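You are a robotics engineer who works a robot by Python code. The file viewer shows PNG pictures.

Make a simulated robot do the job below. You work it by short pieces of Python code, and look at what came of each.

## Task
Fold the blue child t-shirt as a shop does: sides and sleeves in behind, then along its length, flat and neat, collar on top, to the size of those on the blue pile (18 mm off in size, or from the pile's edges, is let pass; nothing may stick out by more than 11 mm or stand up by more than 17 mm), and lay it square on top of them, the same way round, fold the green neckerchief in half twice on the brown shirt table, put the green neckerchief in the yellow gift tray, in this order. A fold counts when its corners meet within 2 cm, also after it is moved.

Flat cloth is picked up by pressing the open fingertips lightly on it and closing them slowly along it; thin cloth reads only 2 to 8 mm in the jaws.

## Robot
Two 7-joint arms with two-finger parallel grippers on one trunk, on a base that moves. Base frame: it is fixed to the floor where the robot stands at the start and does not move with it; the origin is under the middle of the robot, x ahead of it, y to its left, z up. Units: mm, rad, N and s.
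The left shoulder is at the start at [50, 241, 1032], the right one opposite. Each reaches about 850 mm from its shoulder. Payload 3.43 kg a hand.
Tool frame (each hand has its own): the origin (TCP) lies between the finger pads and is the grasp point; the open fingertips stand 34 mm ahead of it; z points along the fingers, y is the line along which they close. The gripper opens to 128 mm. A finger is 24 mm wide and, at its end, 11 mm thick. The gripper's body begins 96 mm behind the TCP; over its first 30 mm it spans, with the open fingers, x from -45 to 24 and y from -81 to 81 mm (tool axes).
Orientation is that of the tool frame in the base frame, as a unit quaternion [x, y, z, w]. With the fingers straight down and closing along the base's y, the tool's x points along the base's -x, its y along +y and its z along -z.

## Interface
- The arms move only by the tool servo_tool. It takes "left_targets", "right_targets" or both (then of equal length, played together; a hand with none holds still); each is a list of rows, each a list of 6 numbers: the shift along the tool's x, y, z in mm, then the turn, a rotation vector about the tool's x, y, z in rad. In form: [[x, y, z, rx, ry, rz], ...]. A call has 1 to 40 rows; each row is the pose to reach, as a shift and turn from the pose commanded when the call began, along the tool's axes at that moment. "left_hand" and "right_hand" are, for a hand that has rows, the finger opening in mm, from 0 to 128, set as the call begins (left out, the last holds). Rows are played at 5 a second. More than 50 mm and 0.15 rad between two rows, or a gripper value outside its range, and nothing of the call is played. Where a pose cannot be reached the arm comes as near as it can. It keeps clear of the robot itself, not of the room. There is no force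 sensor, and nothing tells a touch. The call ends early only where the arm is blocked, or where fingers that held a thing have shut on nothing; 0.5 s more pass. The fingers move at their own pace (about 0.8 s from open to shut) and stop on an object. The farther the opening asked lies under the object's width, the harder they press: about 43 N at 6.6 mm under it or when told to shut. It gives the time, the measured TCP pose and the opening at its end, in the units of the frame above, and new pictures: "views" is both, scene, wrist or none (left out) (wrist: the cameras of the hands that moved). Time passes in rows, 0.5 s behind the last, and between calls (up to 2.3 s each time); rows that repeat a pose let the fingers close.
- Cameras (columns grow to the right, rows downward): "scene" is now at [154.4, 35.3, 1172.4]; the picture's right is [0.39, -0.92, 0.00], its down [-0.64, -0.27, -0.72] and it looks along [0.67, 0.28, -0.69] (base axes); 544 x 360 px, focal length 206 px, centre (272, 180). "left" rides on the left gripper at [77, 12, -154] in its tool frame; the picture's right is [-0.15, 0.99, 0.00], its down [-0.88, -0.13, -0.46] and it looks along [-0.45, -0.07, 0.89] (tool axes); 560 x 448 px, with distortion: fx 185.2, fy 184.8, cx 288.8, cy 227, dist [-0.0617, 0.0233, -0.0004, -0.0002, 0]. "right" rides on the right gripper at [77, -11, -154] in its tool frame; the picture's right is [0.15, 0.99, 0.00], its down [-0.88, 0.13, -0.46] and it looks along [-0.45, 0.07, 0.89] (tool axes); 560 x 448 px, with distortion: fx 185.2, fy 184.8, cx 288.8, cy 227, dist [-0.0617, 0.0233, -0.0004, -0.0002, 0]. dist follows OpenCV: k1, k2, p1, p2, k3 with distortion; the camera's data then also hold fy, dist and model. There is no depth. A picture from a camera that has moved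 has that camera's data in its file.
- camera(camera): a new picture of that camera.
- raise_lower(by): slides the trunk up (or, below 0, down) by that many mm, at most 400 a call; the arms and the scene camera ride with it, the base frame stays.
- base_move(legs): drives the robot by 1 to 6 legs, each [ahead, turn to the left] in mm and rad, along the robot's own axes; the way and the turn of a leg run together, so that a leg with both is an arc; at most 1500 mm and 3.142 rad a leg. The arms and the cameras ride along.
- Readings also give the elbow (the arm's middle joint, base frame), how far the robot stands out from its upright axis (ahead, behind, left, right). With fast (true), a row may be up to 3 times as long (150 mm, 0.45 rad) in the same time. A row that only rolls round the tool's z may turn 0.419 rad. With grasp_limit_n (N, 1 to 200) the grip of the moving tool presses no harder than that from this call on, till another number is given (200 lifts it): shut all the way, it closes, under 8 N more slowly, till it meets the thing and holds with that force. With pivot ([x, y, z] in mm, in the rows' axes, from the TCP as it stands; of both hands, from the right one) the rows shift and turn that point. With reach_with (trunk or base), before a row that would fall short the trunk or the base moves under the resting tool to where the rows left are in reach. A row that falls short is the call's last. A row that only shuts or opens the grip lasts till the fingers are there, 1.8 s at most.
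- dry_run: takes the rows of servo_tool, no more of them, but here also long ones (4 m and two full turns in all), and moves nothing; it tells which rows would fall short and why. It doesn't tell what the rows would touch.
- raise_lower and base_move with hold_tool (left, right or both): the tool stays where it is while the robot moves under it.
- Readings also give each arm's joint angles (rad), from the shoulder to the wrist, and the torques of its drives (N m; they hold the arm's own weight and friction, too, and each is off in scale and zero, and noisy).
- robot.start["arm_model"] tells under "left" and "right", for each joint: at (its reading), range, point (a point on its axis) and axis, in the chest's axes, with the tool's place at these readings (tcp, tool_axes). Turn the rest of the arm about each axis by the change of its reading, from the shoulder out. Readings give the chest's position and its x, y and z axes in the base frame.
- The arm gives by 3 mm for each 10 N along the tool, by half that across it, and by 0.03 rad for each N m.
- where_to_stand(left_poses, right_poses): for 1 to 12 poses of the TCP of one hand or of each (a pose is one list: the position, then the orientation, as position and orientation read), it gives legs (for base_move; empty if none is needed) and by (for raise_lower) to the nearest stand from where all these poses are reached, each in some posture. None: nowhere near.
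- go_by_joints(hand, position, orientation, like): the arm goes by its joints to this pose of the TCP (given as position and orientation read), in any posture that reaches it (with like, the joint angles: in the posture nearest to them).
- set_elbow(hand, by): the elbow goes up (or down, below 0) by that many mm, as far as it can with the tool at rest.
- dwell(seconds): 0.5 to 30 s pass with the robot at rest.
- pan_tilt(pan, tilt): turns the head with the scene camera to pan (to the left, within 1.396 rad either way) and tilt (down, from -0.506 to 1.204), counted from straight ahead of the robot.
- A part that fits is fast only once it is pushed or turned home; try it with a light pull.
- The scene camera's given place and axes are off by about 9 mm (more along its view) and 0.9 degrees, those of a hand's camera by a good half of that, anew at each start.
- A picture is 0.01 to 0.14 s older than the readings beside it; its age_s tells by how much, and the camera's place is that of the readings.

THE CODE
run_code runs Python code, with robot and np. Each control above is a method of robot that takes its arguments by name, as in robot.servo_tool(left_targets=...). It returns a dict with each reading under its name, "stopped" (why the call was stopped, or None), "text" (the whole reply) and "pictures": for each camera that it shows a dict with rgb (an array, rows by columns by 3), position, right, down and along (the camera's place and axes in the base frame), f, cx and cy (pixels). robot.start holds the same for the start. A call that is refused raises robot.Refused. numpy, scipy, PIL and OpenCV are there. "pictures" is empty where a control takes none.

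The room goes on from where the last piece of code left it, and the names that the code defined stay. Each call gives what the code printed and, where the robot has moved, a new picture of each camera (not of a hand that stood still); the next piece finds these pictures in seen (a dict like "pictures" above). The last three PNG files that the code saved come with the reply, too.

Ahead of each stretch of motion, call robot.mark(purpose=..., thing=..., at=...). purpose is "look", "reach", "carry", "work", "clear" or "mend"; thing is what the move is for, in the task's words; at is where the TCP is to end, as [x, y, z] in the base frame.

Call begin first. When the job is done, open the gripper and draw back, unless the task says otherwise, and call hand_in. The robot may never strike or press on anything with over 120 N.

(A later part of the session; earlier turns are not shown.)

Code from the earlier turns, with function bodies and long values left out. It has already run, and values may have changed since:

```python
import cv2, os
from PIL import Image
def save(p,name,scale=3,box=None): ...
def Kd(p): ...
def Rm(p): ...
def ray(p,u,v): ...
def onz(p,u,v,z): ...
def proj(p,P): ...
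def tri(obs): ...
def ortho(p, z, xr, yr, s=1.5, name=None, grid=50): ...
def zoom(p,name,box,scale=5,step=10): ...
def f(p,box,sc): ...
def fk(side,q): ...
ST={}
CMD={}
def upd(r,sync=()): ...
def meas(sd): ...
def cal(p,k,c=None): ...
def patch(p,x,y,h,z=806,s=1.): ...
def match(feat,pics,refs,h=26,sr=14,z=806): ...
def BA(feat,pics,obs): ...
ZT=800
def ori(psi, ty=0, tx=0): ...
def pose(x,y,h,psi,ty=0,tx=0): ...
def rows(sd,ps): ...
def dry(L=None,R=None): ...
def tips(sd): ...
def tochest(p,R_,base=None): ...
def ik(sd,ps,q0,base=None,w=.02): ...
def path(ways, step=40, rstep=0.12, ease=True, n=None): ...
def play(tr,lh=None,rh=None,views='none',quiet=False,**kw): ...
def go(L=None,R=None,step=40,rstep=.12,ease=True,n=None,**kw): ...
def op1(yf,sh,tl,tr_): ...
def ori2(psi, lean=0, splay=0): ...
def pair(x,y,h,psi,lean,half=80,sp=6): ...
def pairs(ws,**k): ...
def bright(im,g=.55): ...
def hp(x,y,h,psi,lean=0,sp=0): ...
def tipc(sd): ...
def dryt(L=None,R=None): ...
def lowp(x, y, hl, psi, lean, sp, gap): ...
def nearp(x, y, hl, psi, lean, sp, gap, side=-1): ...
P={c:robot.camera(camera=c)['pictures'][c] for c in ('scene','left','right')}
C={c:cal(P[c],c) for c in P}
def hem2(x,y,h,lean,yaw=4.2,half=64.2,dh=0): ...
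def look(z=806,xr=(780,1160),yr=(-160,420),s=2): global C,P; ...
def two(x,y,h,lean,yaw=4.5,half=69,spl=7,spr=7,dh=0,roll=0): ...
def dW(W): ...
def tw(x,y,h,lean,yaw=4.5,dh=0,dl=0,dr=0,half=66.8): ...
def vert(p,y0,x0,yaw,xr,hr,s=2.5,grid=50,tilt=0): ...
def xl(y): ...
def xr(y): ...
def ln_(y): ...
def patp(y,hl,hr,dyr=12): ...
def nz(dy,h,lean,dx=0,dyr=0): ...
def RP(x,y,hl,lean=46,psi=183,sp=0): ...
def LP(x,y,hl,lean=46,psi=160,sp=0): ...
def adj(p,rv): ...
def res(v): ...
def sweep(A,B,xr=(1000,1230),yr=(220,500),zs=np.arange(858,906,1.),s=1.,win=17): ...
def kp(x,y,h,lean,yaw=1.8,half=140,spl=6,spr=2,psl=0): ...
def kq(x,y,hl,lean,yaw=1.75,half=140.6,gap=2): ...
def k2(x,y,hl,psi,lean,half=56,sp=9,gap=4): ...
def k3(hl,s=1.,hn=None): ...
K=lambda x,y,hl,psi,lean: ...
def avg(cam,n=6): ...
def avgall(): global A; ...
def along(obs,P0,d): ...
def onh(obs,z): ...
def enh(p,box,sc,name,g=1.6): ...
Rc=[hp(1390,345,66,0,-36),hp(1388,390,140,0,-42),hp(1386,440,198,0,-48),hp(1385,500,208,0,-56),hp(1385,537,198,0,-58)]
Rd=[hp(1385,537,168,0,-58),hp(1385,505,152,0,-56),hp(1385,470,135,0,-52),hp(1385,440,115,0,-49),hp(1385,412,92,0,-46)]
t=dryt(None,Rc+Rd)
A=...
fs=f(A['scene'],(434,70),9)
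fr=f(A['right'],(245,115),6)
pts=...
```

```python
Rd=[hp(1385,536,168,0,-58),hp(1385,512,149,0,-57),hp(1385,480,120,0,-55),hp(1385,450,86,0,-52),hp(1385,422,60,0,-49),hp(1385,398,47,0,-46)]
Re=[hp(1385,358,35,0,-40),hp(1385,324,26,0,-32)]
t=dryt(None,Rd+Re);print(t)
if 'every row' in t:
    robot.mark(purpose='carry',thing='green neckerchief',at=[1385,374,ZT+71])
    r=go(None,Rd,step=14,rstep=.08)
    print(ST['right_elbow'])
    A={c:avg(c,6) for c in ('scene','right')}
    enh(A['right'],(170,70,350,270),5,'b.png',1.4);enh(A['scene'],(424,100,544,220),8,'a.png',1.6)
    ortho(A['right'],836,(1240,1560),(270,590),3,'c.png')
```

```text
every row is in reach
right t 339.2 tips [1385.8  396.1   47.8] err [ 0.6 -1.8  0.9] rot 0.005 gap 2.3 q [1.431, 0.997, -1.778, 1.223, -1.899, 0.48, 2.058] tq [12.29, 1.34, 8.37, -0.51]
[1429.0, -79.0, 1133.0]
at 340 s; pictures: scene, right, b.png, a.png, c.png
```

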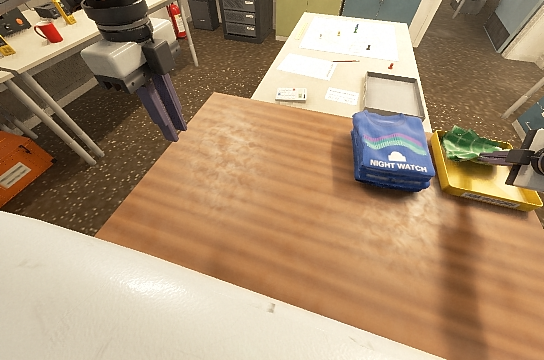

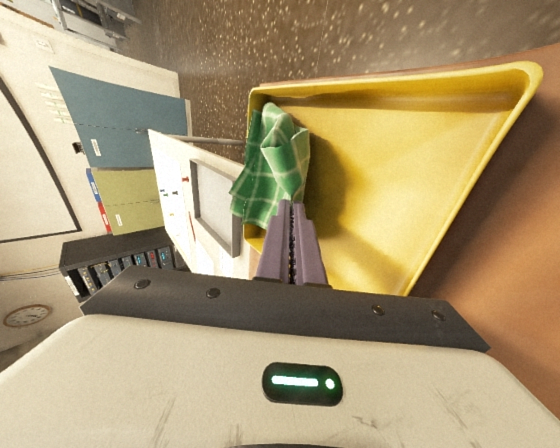

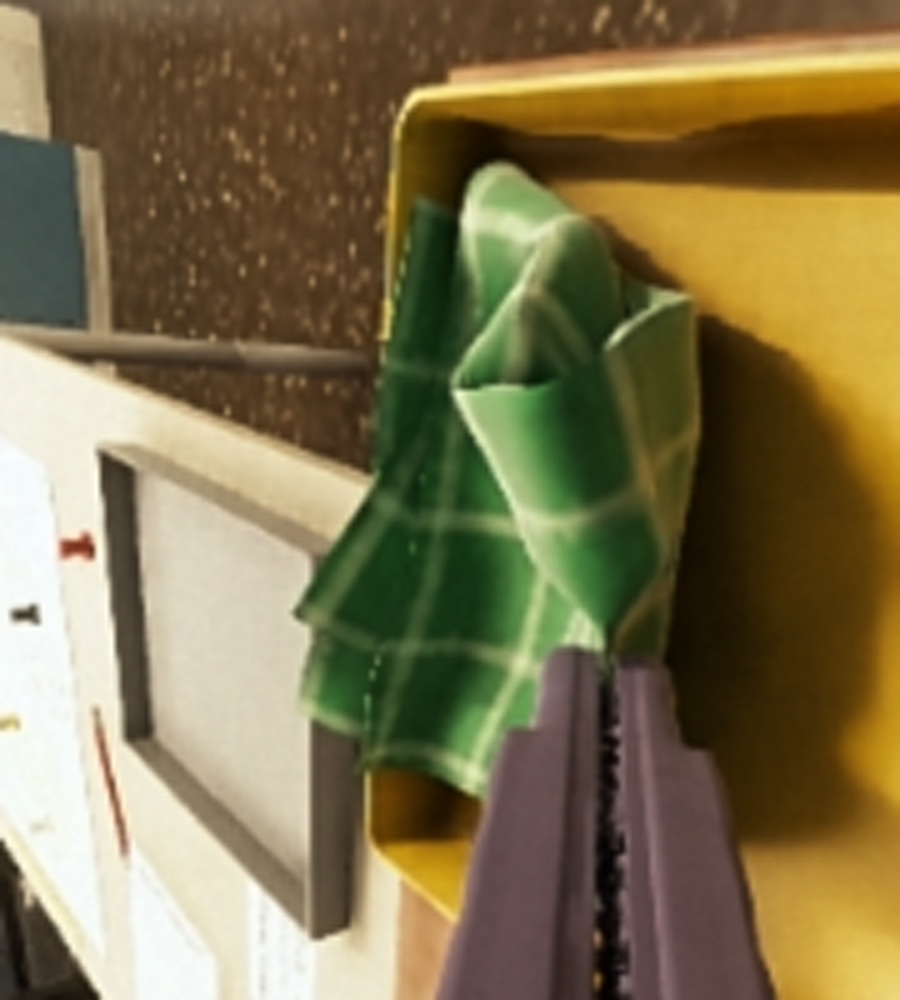

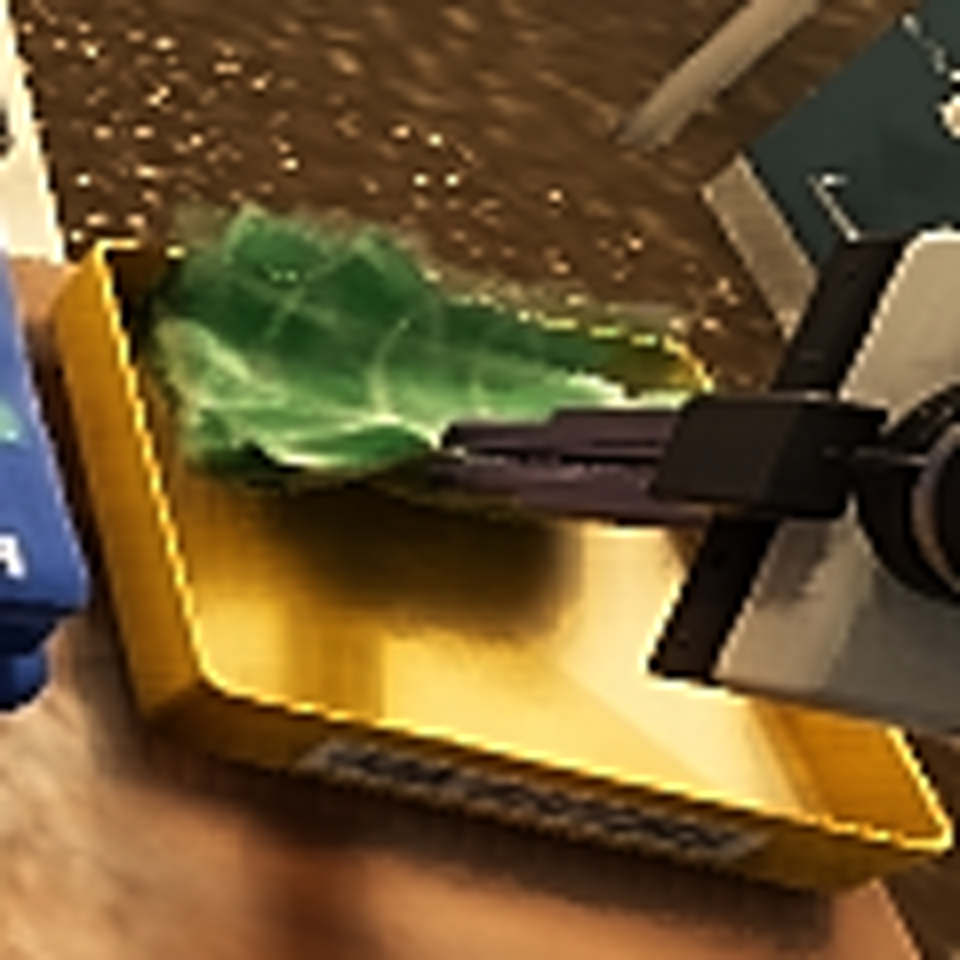

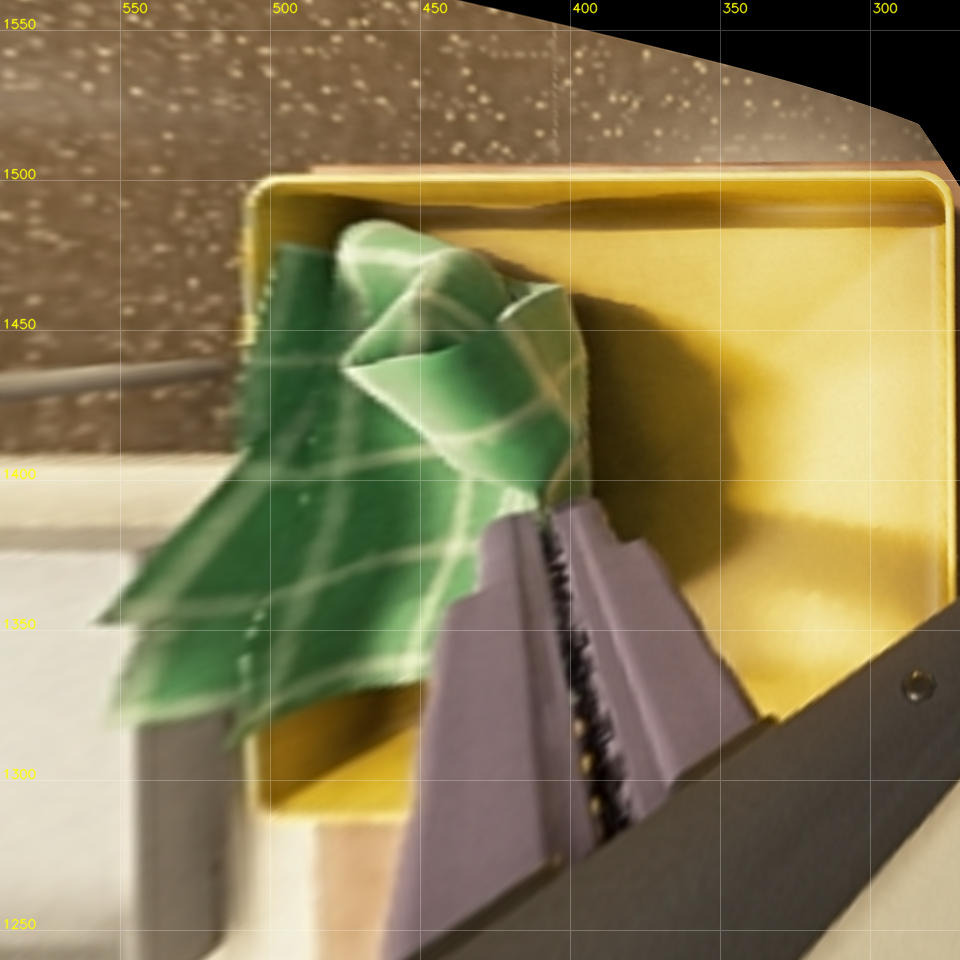

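```python
A={c:avg(c,5) for c in ('scene','right')}
enh(A['right'],(210,80,330,250),6,'b.png',1.2);enh(A['scene'],(430,112,524,180),11,'a.png',1.4)
```

```text
at 340 s; pictures: b.png, a.png
```

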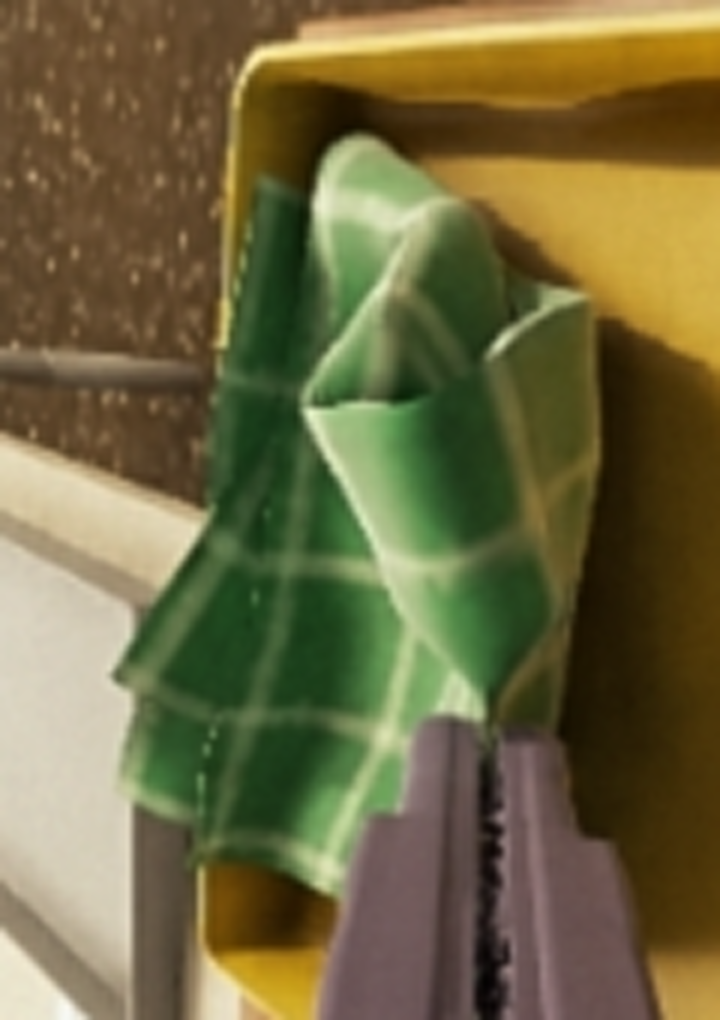

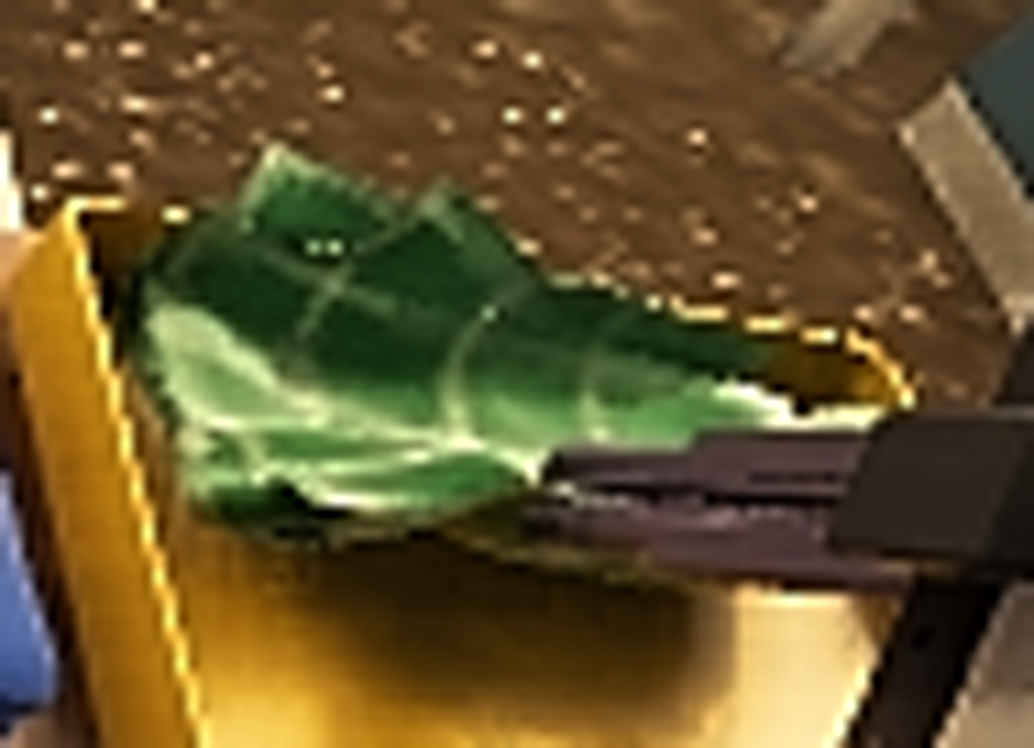

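```python
Re=[hp(1385,358,37,0,-40),hp(1385,334,29,0,-34),hp(1385,320,24,0,-30)]
t=dryt(None,Re);print(t)
if 'every row' in t:
    robot.mark(purpose='carry',thing='green neckerchief',at=[1385,303,ZT+53])
    r=go(None,Re,step=11,rstep=.08)
    print(ST['right_elbow'])
```

```text
every row is in reach
right t 342.1 tips [1385.5  318.7   25.8] err [ 0.4 -1.3  1.9] rot 0.005 gap 2.3 q [1.482, 1.079, -1.775, 1.353, -1.745, 0.792, 1.948] tq [11.03, 0.58, 8.1, -0.65]
[1443.0, -98.0, 1144.0]
at 342 s; pictures: scene, right
```

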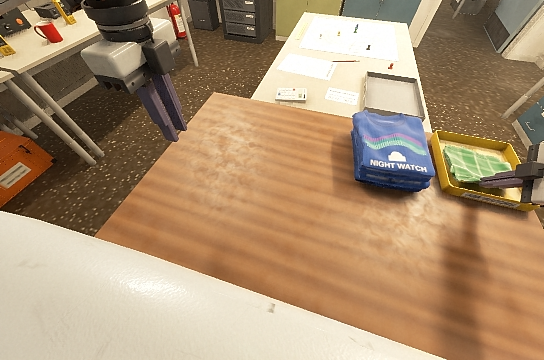

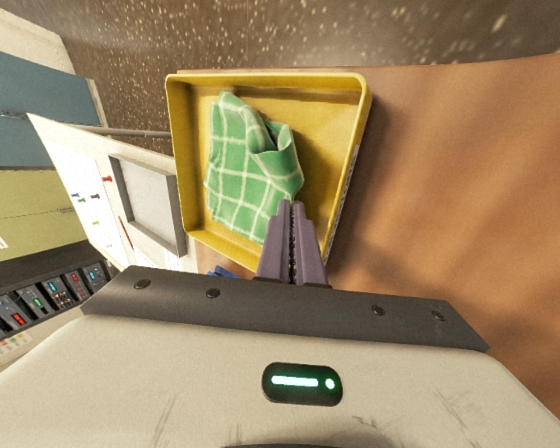

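```python
A={c:avg(c,6) for c in ('scene','right')}
enh(A['right'],(170,70,330,250),6,'b.png',1.4);enh(A['scene'],(435,130,530,195),11,'a.png',1.8)
ortho(A['right'],806,(1240,1560),(230,560),3,'c.png')
```

```text
at 342 s; pictures: b.png, a.png, c.png
```

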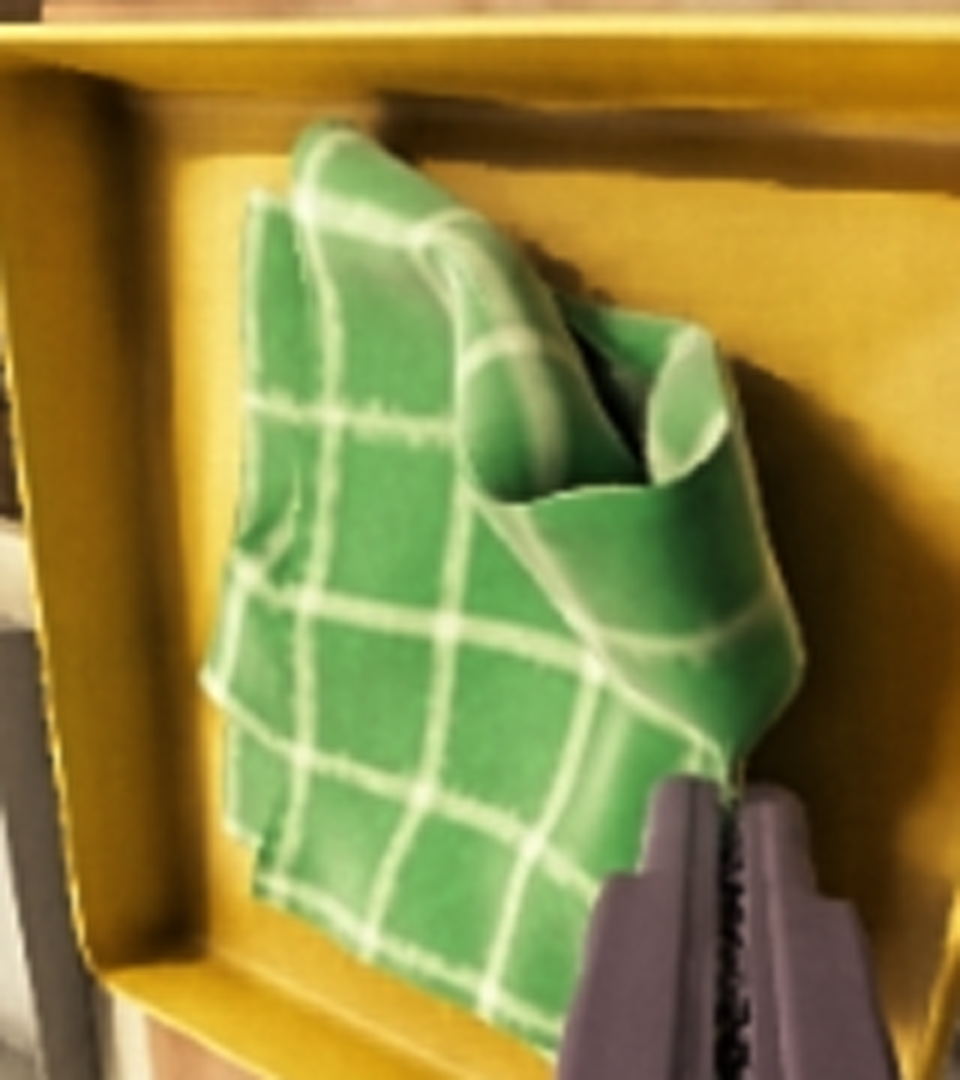

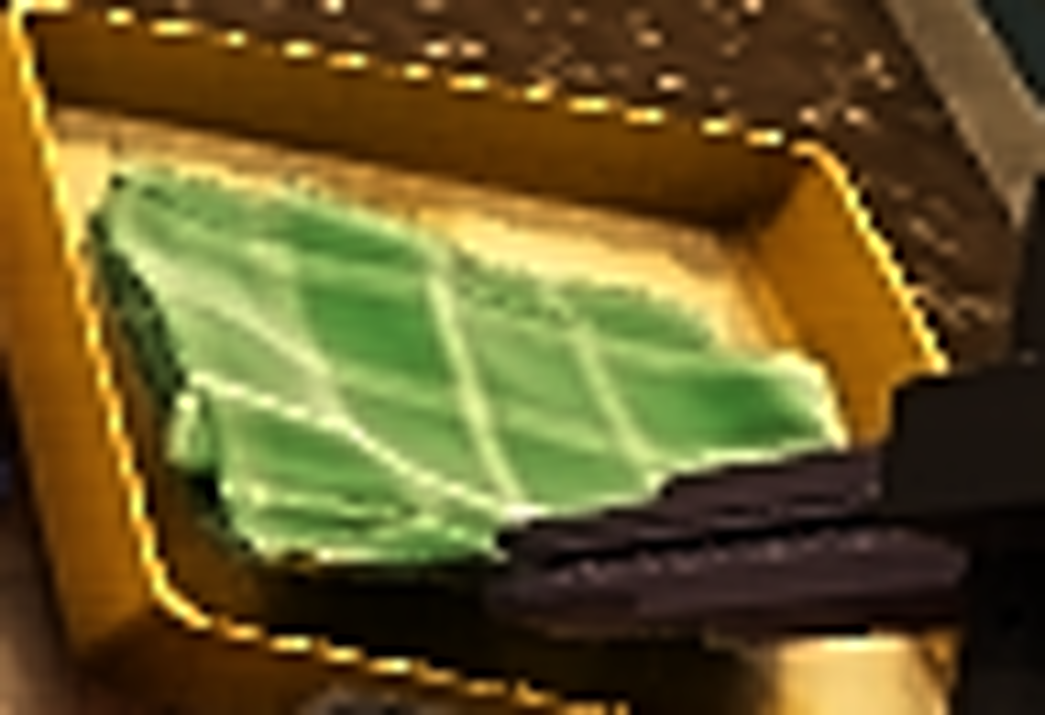

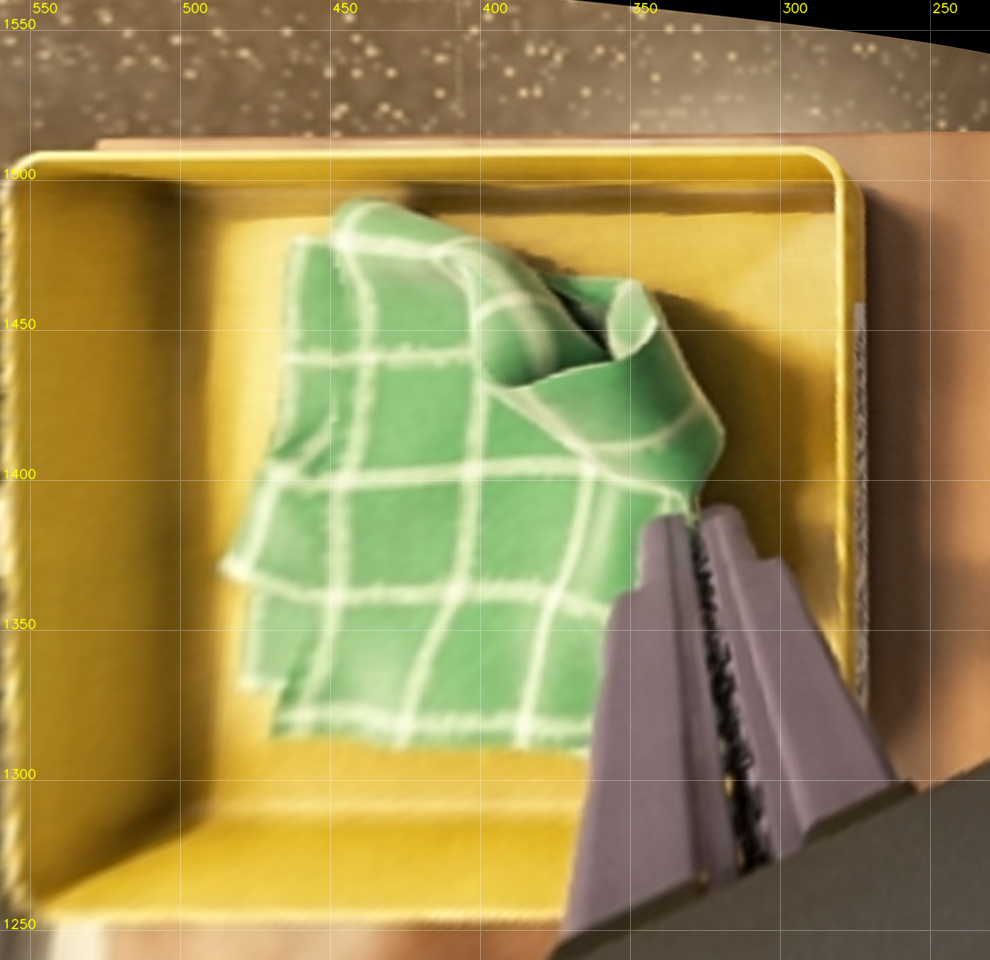

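```python
fs=f(A['scene'],(435,130),11);fr=f(A['right'],(170,70),6)
pts={'topL':[fs(92,212),fr(252,895)],'botL':[fs(122,178),fr(222,828)],'pleat':[fs(300,180),fr(203,682)],'bot s3':[fs(430,238),fr(243,572)],'botR':[fs(680,298),fr(250,193)],'topR':[fs(820,370),fr(325,122)],'top r4 s3':[fs(440,288),fr(312,603)]}
for k,v in pts.items():
    X,e=tri(v);print(k,X.round(0),np.abs(e).max())
for le in (-20,-15,-10,-5,0,5):
    print(le,dryt(None,[hp(1385,318,45,0,le-5),hp(1385,306,8,0,le)])[:260])
```

```text
topL [1317.  462.  805.] 3.7
botL [1330.  481.  802.] 2.1
pleat [1372.  481.  810.] 0.0
bot s3 [1403.  464.  810.] 0.5
botR [1482.  477.  795.] 1.3
topR [1493.  437.  811.] 1.8
top r4 s3 [1400.  442.  810.] 1.0
-20 every row is in reach
-15 every row is in reach
-10 every row is in reach
-5 every row is in reach
0 every row is in reach
5 right hand would fall short: row 2 (row 2: the arm is stretched; short by 31.0 mm and 0.087 rad; no clear posture reaches the last pose from here; it does with the base 100.0 mm ahead and 0.0 to the left; it does with the tool turned by [0.524, 0.0, 0.0] rad a
at 342 s; pictures: scene
```

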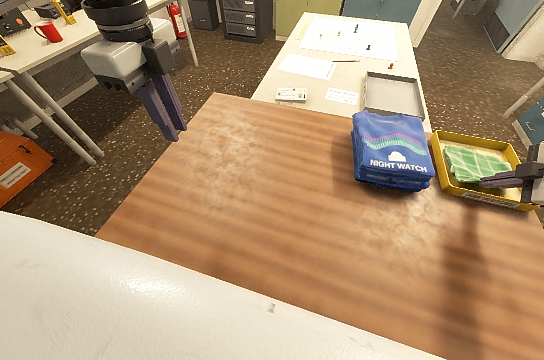

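```python
Rf=[hp(1385,320,42,0,-17),hp(1385,316,50,0,-5),hp(1385,310,30,0,-3),hp(1385,307,12,0,-3)]
t=dryt(None,Rf);print(t)
if 'every row' in t:
    robot.mark(purpose='carry',thing='green neckerchief',at=[1385,305,ZT+46])
    r=go(None,Rf,step=12,rstep=.07)
    print(ST['right_elbow'])
```

```text
every row is in reach
right t 344.8 tips [1386.   305.5   13.4] err [ 0.8 -1.5  1.3] rot 0.007 gap 2.3 q [1.478, 0.646, -1.731, 0.606, -1.438, 1.333, 1.525] tq [13.28, 0.9, 4.29, -1.18]
[1350.0, -3.0, 1135.0]
at 345 s; pictures: scene, right
```

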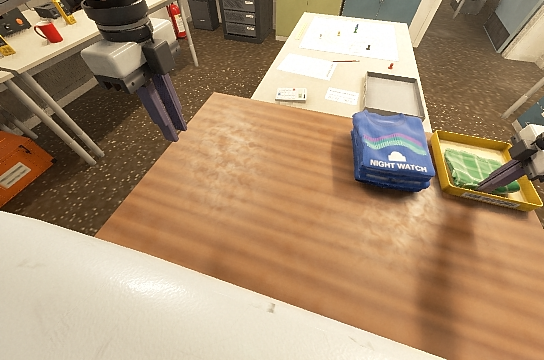

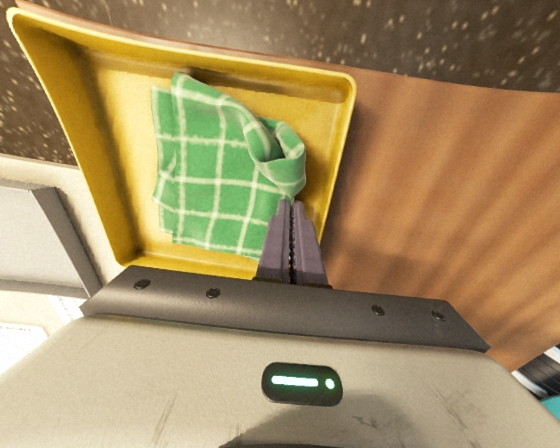

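```python
A={c:avg(c,6) for c in ('scene','right')}
enh(A['right'],(140,60,330,290),5,'b.png',1.4);enh(A['scene'],(435,130,530,195),11,'a.png',1.8)
ortho(A['right'],806,(1240,1560),(230,560),3,'c.png')
```

```text
at 345 s; pictures: b.png, a.png, c.png
```

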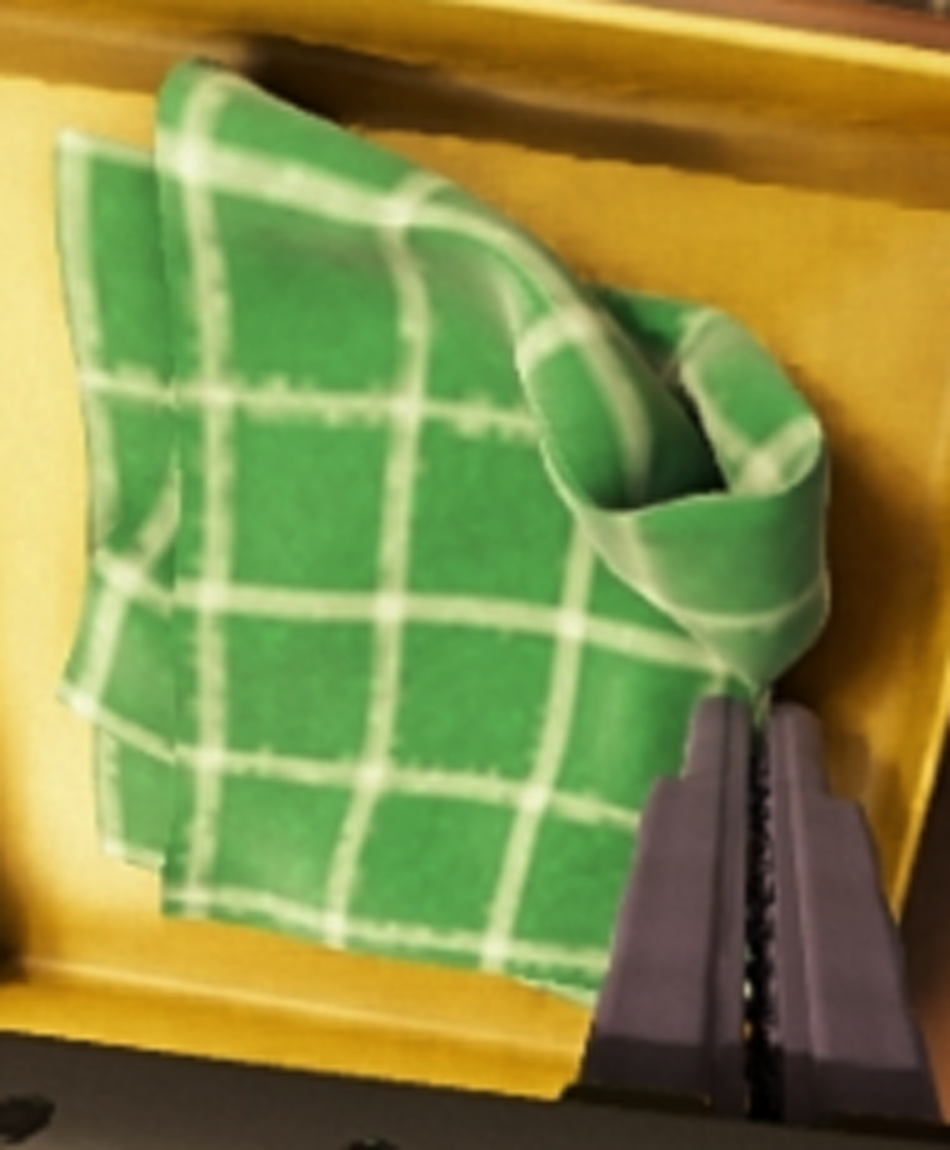

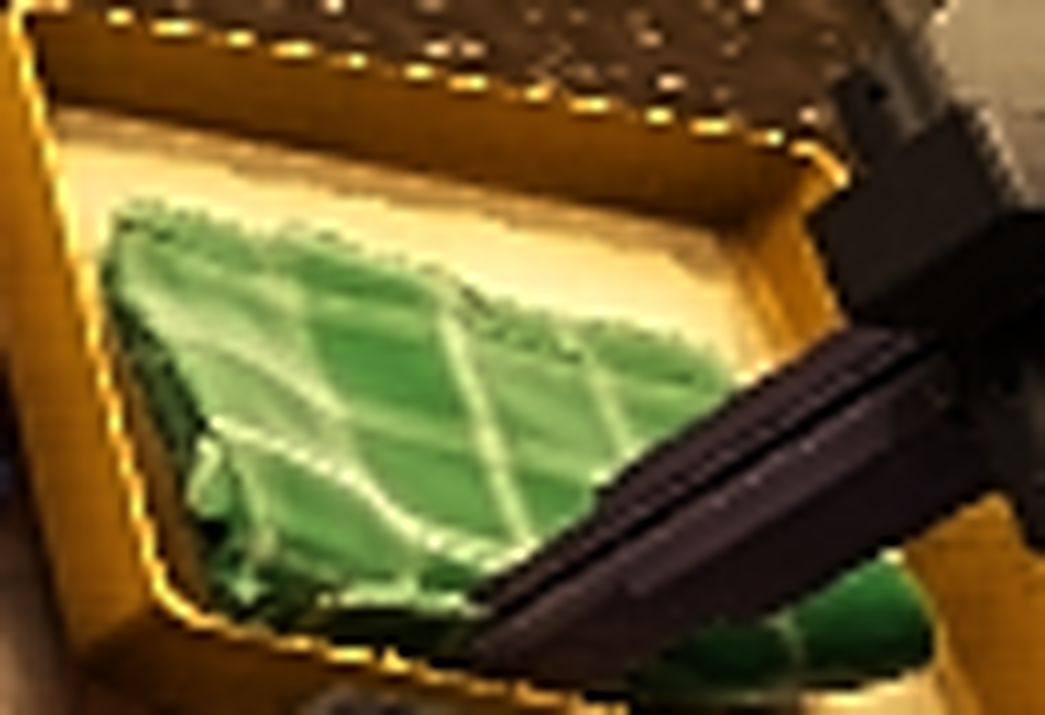

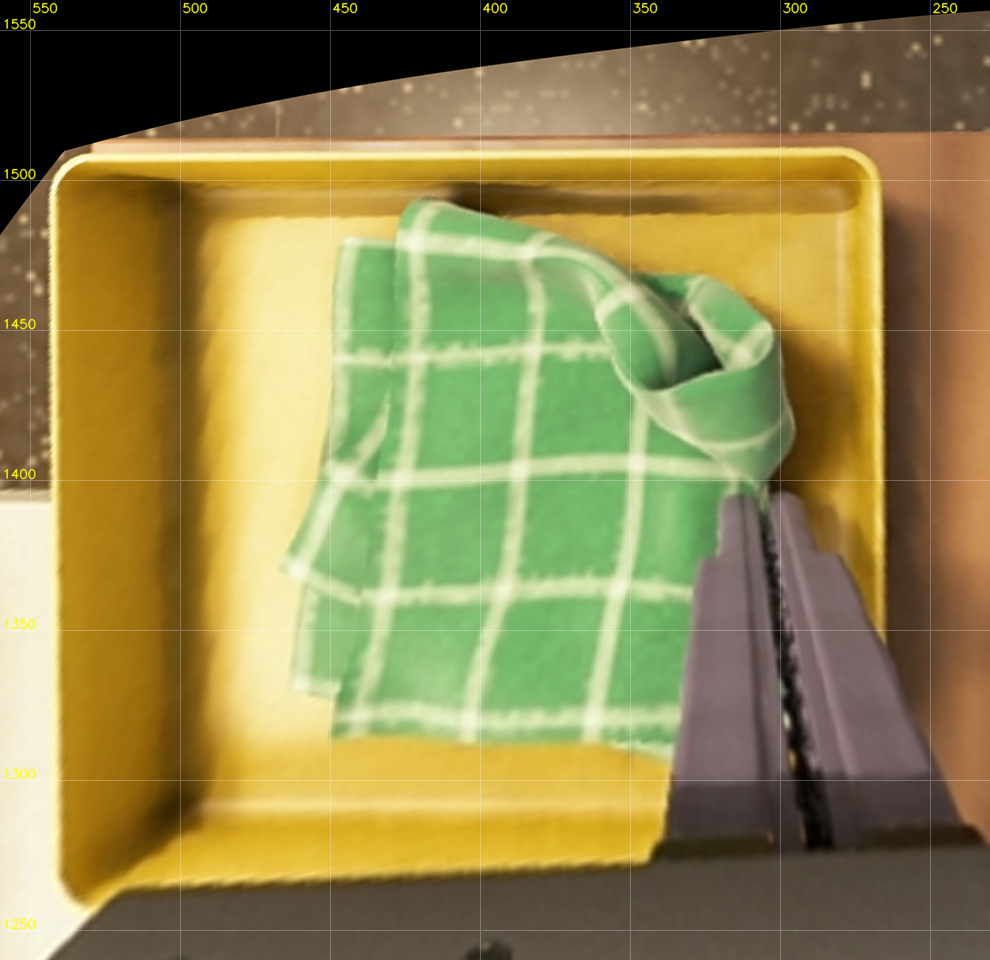

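```python
Rg=[hp(1385,322,60,0,-6),hp(1384,345,135,0,-12),hp(1375,330,215,6,-8),hp(1280,270,275,38,-2),hp(1170,205,288,76,0),hp(1060,130,282,114,0),hp(970,50,250,150,0),hp(915,-15,195,176,-10),hp(905,-40,162,180,-22)]
Rh=[hp(905,-25,142,180,-26),hp(905,35,128,180,-26),hp(905,80,106,180,-26),hp(905,125,68,180,-24),hp(905,175,30,180,-20),hp(905,200,16,180,-14)]
t=dryt(None,Rg+Rh);print(t)
print(tips('left'))
```

```text
every row is in reach
[635.236   84.6004 199.8003]
at 345 s; pictures: scene
```

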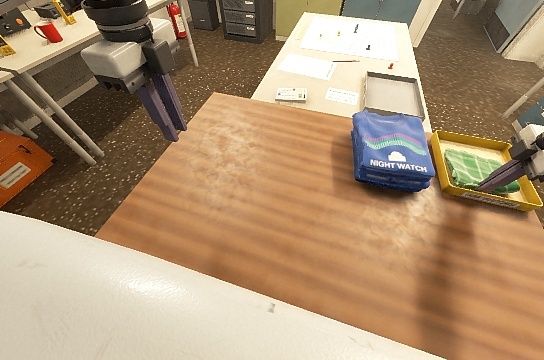

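```python
A['right']=avg('right',16)
im=ortho(A['right'],808,(1300,1500),(390,480),5.5,grid=0).astype(float)
g=cv2.GaussianBlur(im,(0,0),6);im=np.clip(im+1.2*(im-g),0,255)
im=((im/255)**1.8*255).astype(np.uint8)
Image.fromarray(np.rot90(im,-1).copy()).save('a.png')
```

```text
at 345 s; pictures: a.png
```

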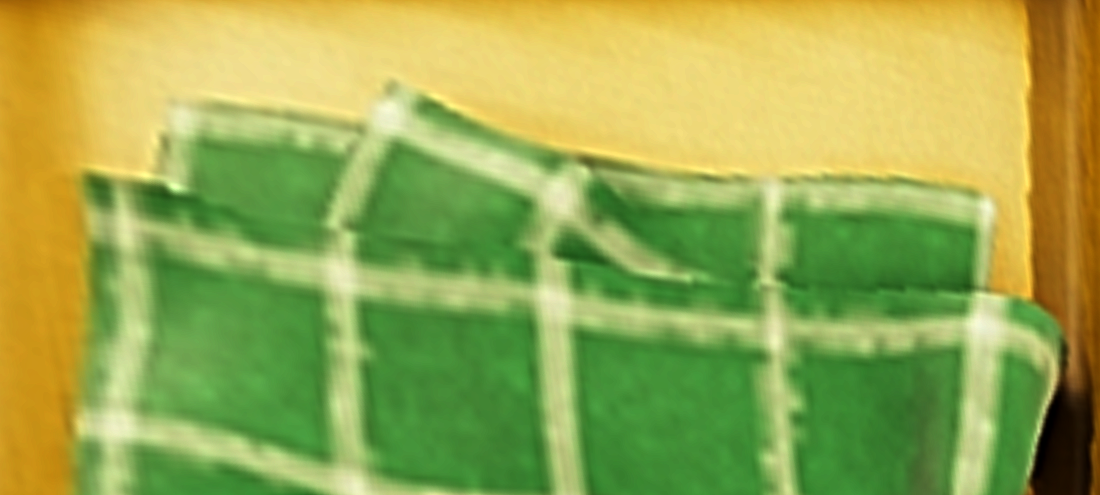

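```python
robot.mark(purpose='mend',thing='green neckerchief',at=[905,208,ZT+49])
tr=path({'right':Rg},34,.13,True,None)
r=play(tr)
if not r['bad']:
    r=go(None,Rh,step=18,rstep=.09)
    print(ST['right_elbow'])
    look()
    enh(P['right'],(120,60,340,280),4,'b.png',1.1);enh(P['scene'],(235,140,355,250),8,'a.png',1.0)
    ortho(C['right'],804,(760,1060),(-20,280),3,'c.png')
```

```text
right t 351.9 tips [903.8 -40.5 161.3] err [-1.2 -0.5 -0.7] rot 0.006 gap 2.3 q [1.62, 0.14, -1.463, 1.735, -1.122, 1.658, 0.072] tq [11.17, 0.18, 8.29, -0.18]
right t 356.0 tips [905.5 200.3  15.3] err [ 0.5  0.2 -0.7] rot 0.007 gap 2.3 q [1.438, -0.206, -1.66, 0.55, -1.421, 1.602, -0.815] tq [14.43, -0.38, 4.34, 0.24]
[1096.0, 36.0, 1121.0]
at 356 s; pictures: scene, right, b.png, a.png, c.png
```

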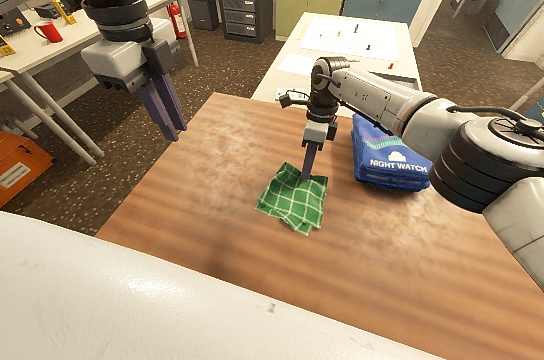

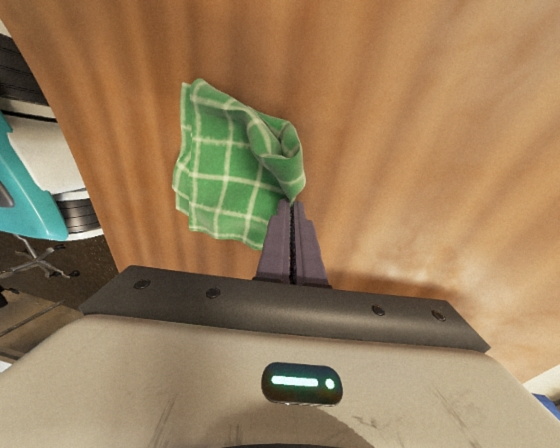

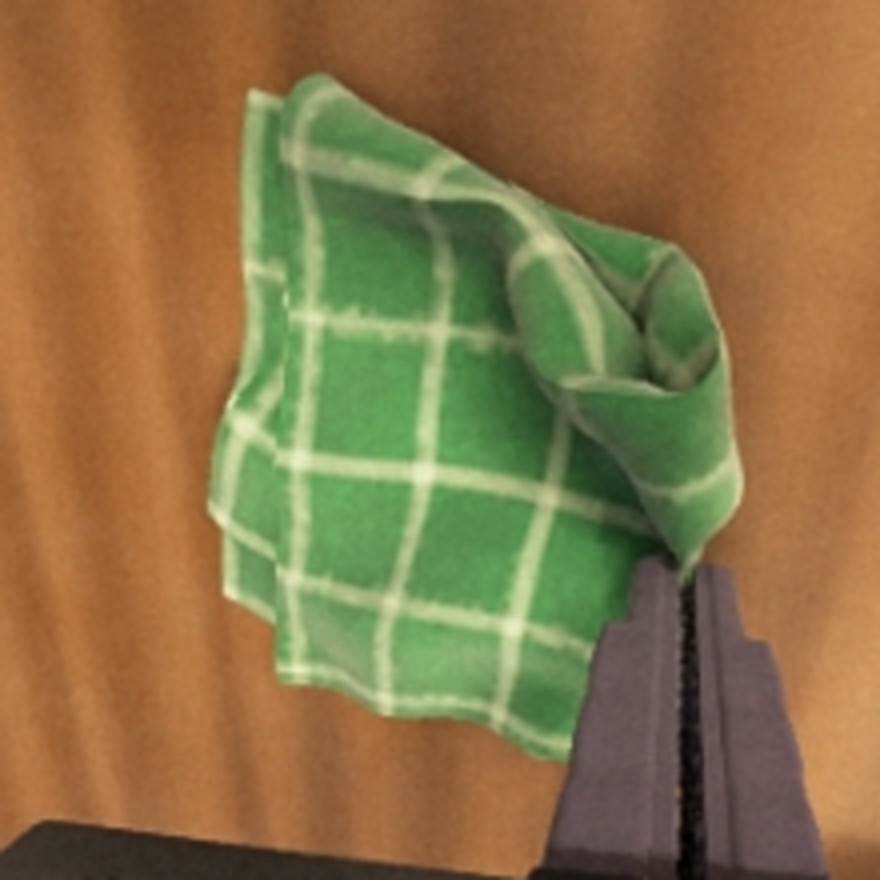

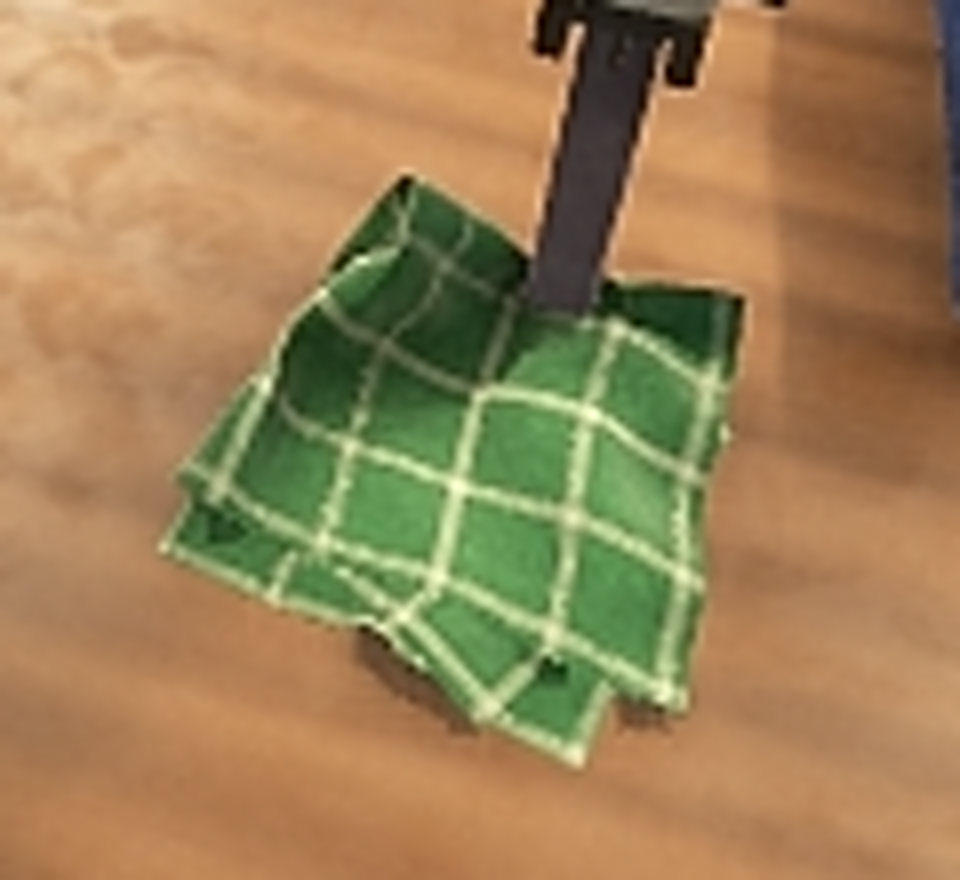

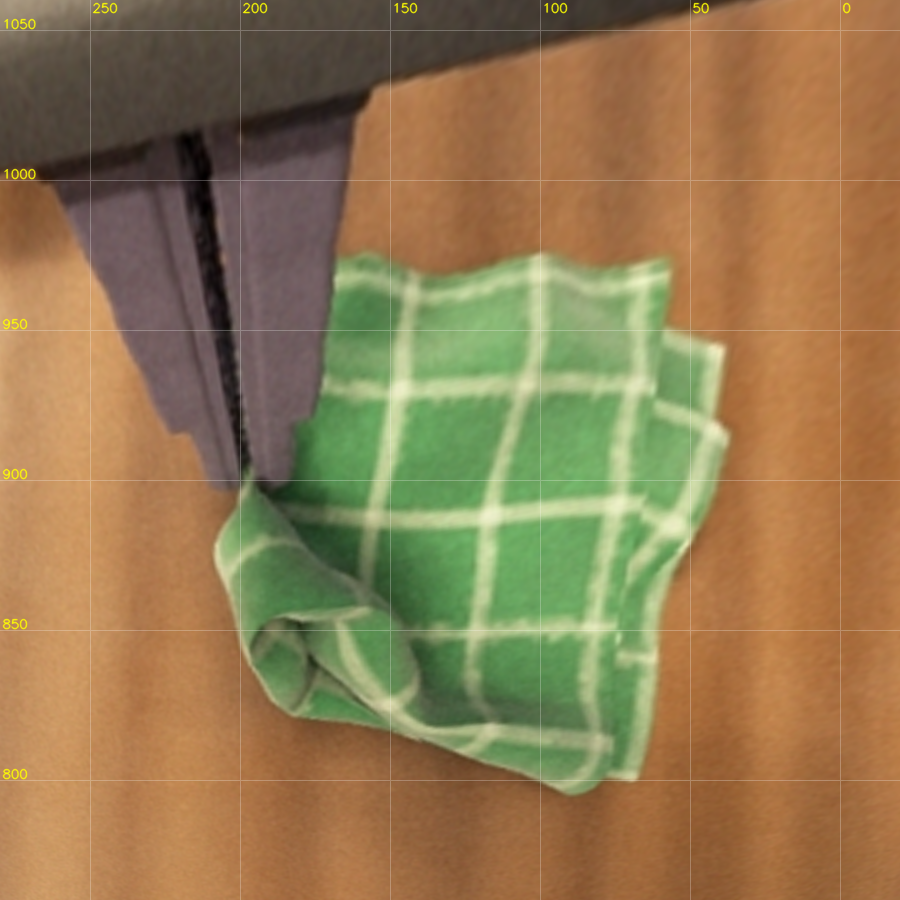

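```python
R=[lowp(905,214,22,180,-9,0,24),lowp(903,220,50,180,-4,0,24),hp(885,190,80,160,0),hp(860,140,85,125,-2),hp(838,105,70,92,-4)]
t=dryt(None,R+[lowp(815,92,2,88,-4,0,34)]);print(t)
if 'every row' in t:
    robot.mark(purpose='mend',thing='green neckerchief',at=[840,105,ZT+104])
    r=play({'right':[CMD['right']]},rh=24,grasp_limit_n=30)
    r=go(None,R[:2],step=16,rstep=.08)
    r=go(None,R[2:],step=25,rstep=.13,rh=34)
    print(ST['right_elbow'])
    A={c:avg(c,4) for c in ('scene','left','right')}
    enh(A['right'],(170,60,460,300),3.5,'b.png',1.1);enh(A['scene'],(235,140,355,250),8,'a.png',1.0);enh(A['left'],(230,200,400,310),6,'c.png',1.0)
```

```text
every row is in reach
right t 356.7 tips [905.5 200.3  15.3] err [ 0.5  0.2 -0.7] rot 0.007 gap 24.6 q [1.438, -0.206, -1.66, 0.552, -1.421, 1.602, -0.813] tq [14.07, -0.19, 4.3, 0.12]
right t 357.9 tips [903.4 220.9  51.3] err [ 0.2  0.7 -0.3] rot 0.009 gap 24.6 q [1.534, -0.091, -1.67, 0.85, -1.484, 1.518, -0.632] tq [13.56, -0.3, 6.06, -0.51]
right t 361.2 tips [838.5 105.1  68.8] err [ 0.3  0.  -1.2] rot 0.007 gap 34.3 q [1.63, -0.035, -1.717, 1.422, -1.48, 1.37, 1.414] tq [12.09, 0.66, 8.41, -0.24]
[1148.0, 48.0, 1178.0]
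at 361 s; pictures: scene, right, b.png, a.png, c.png
```

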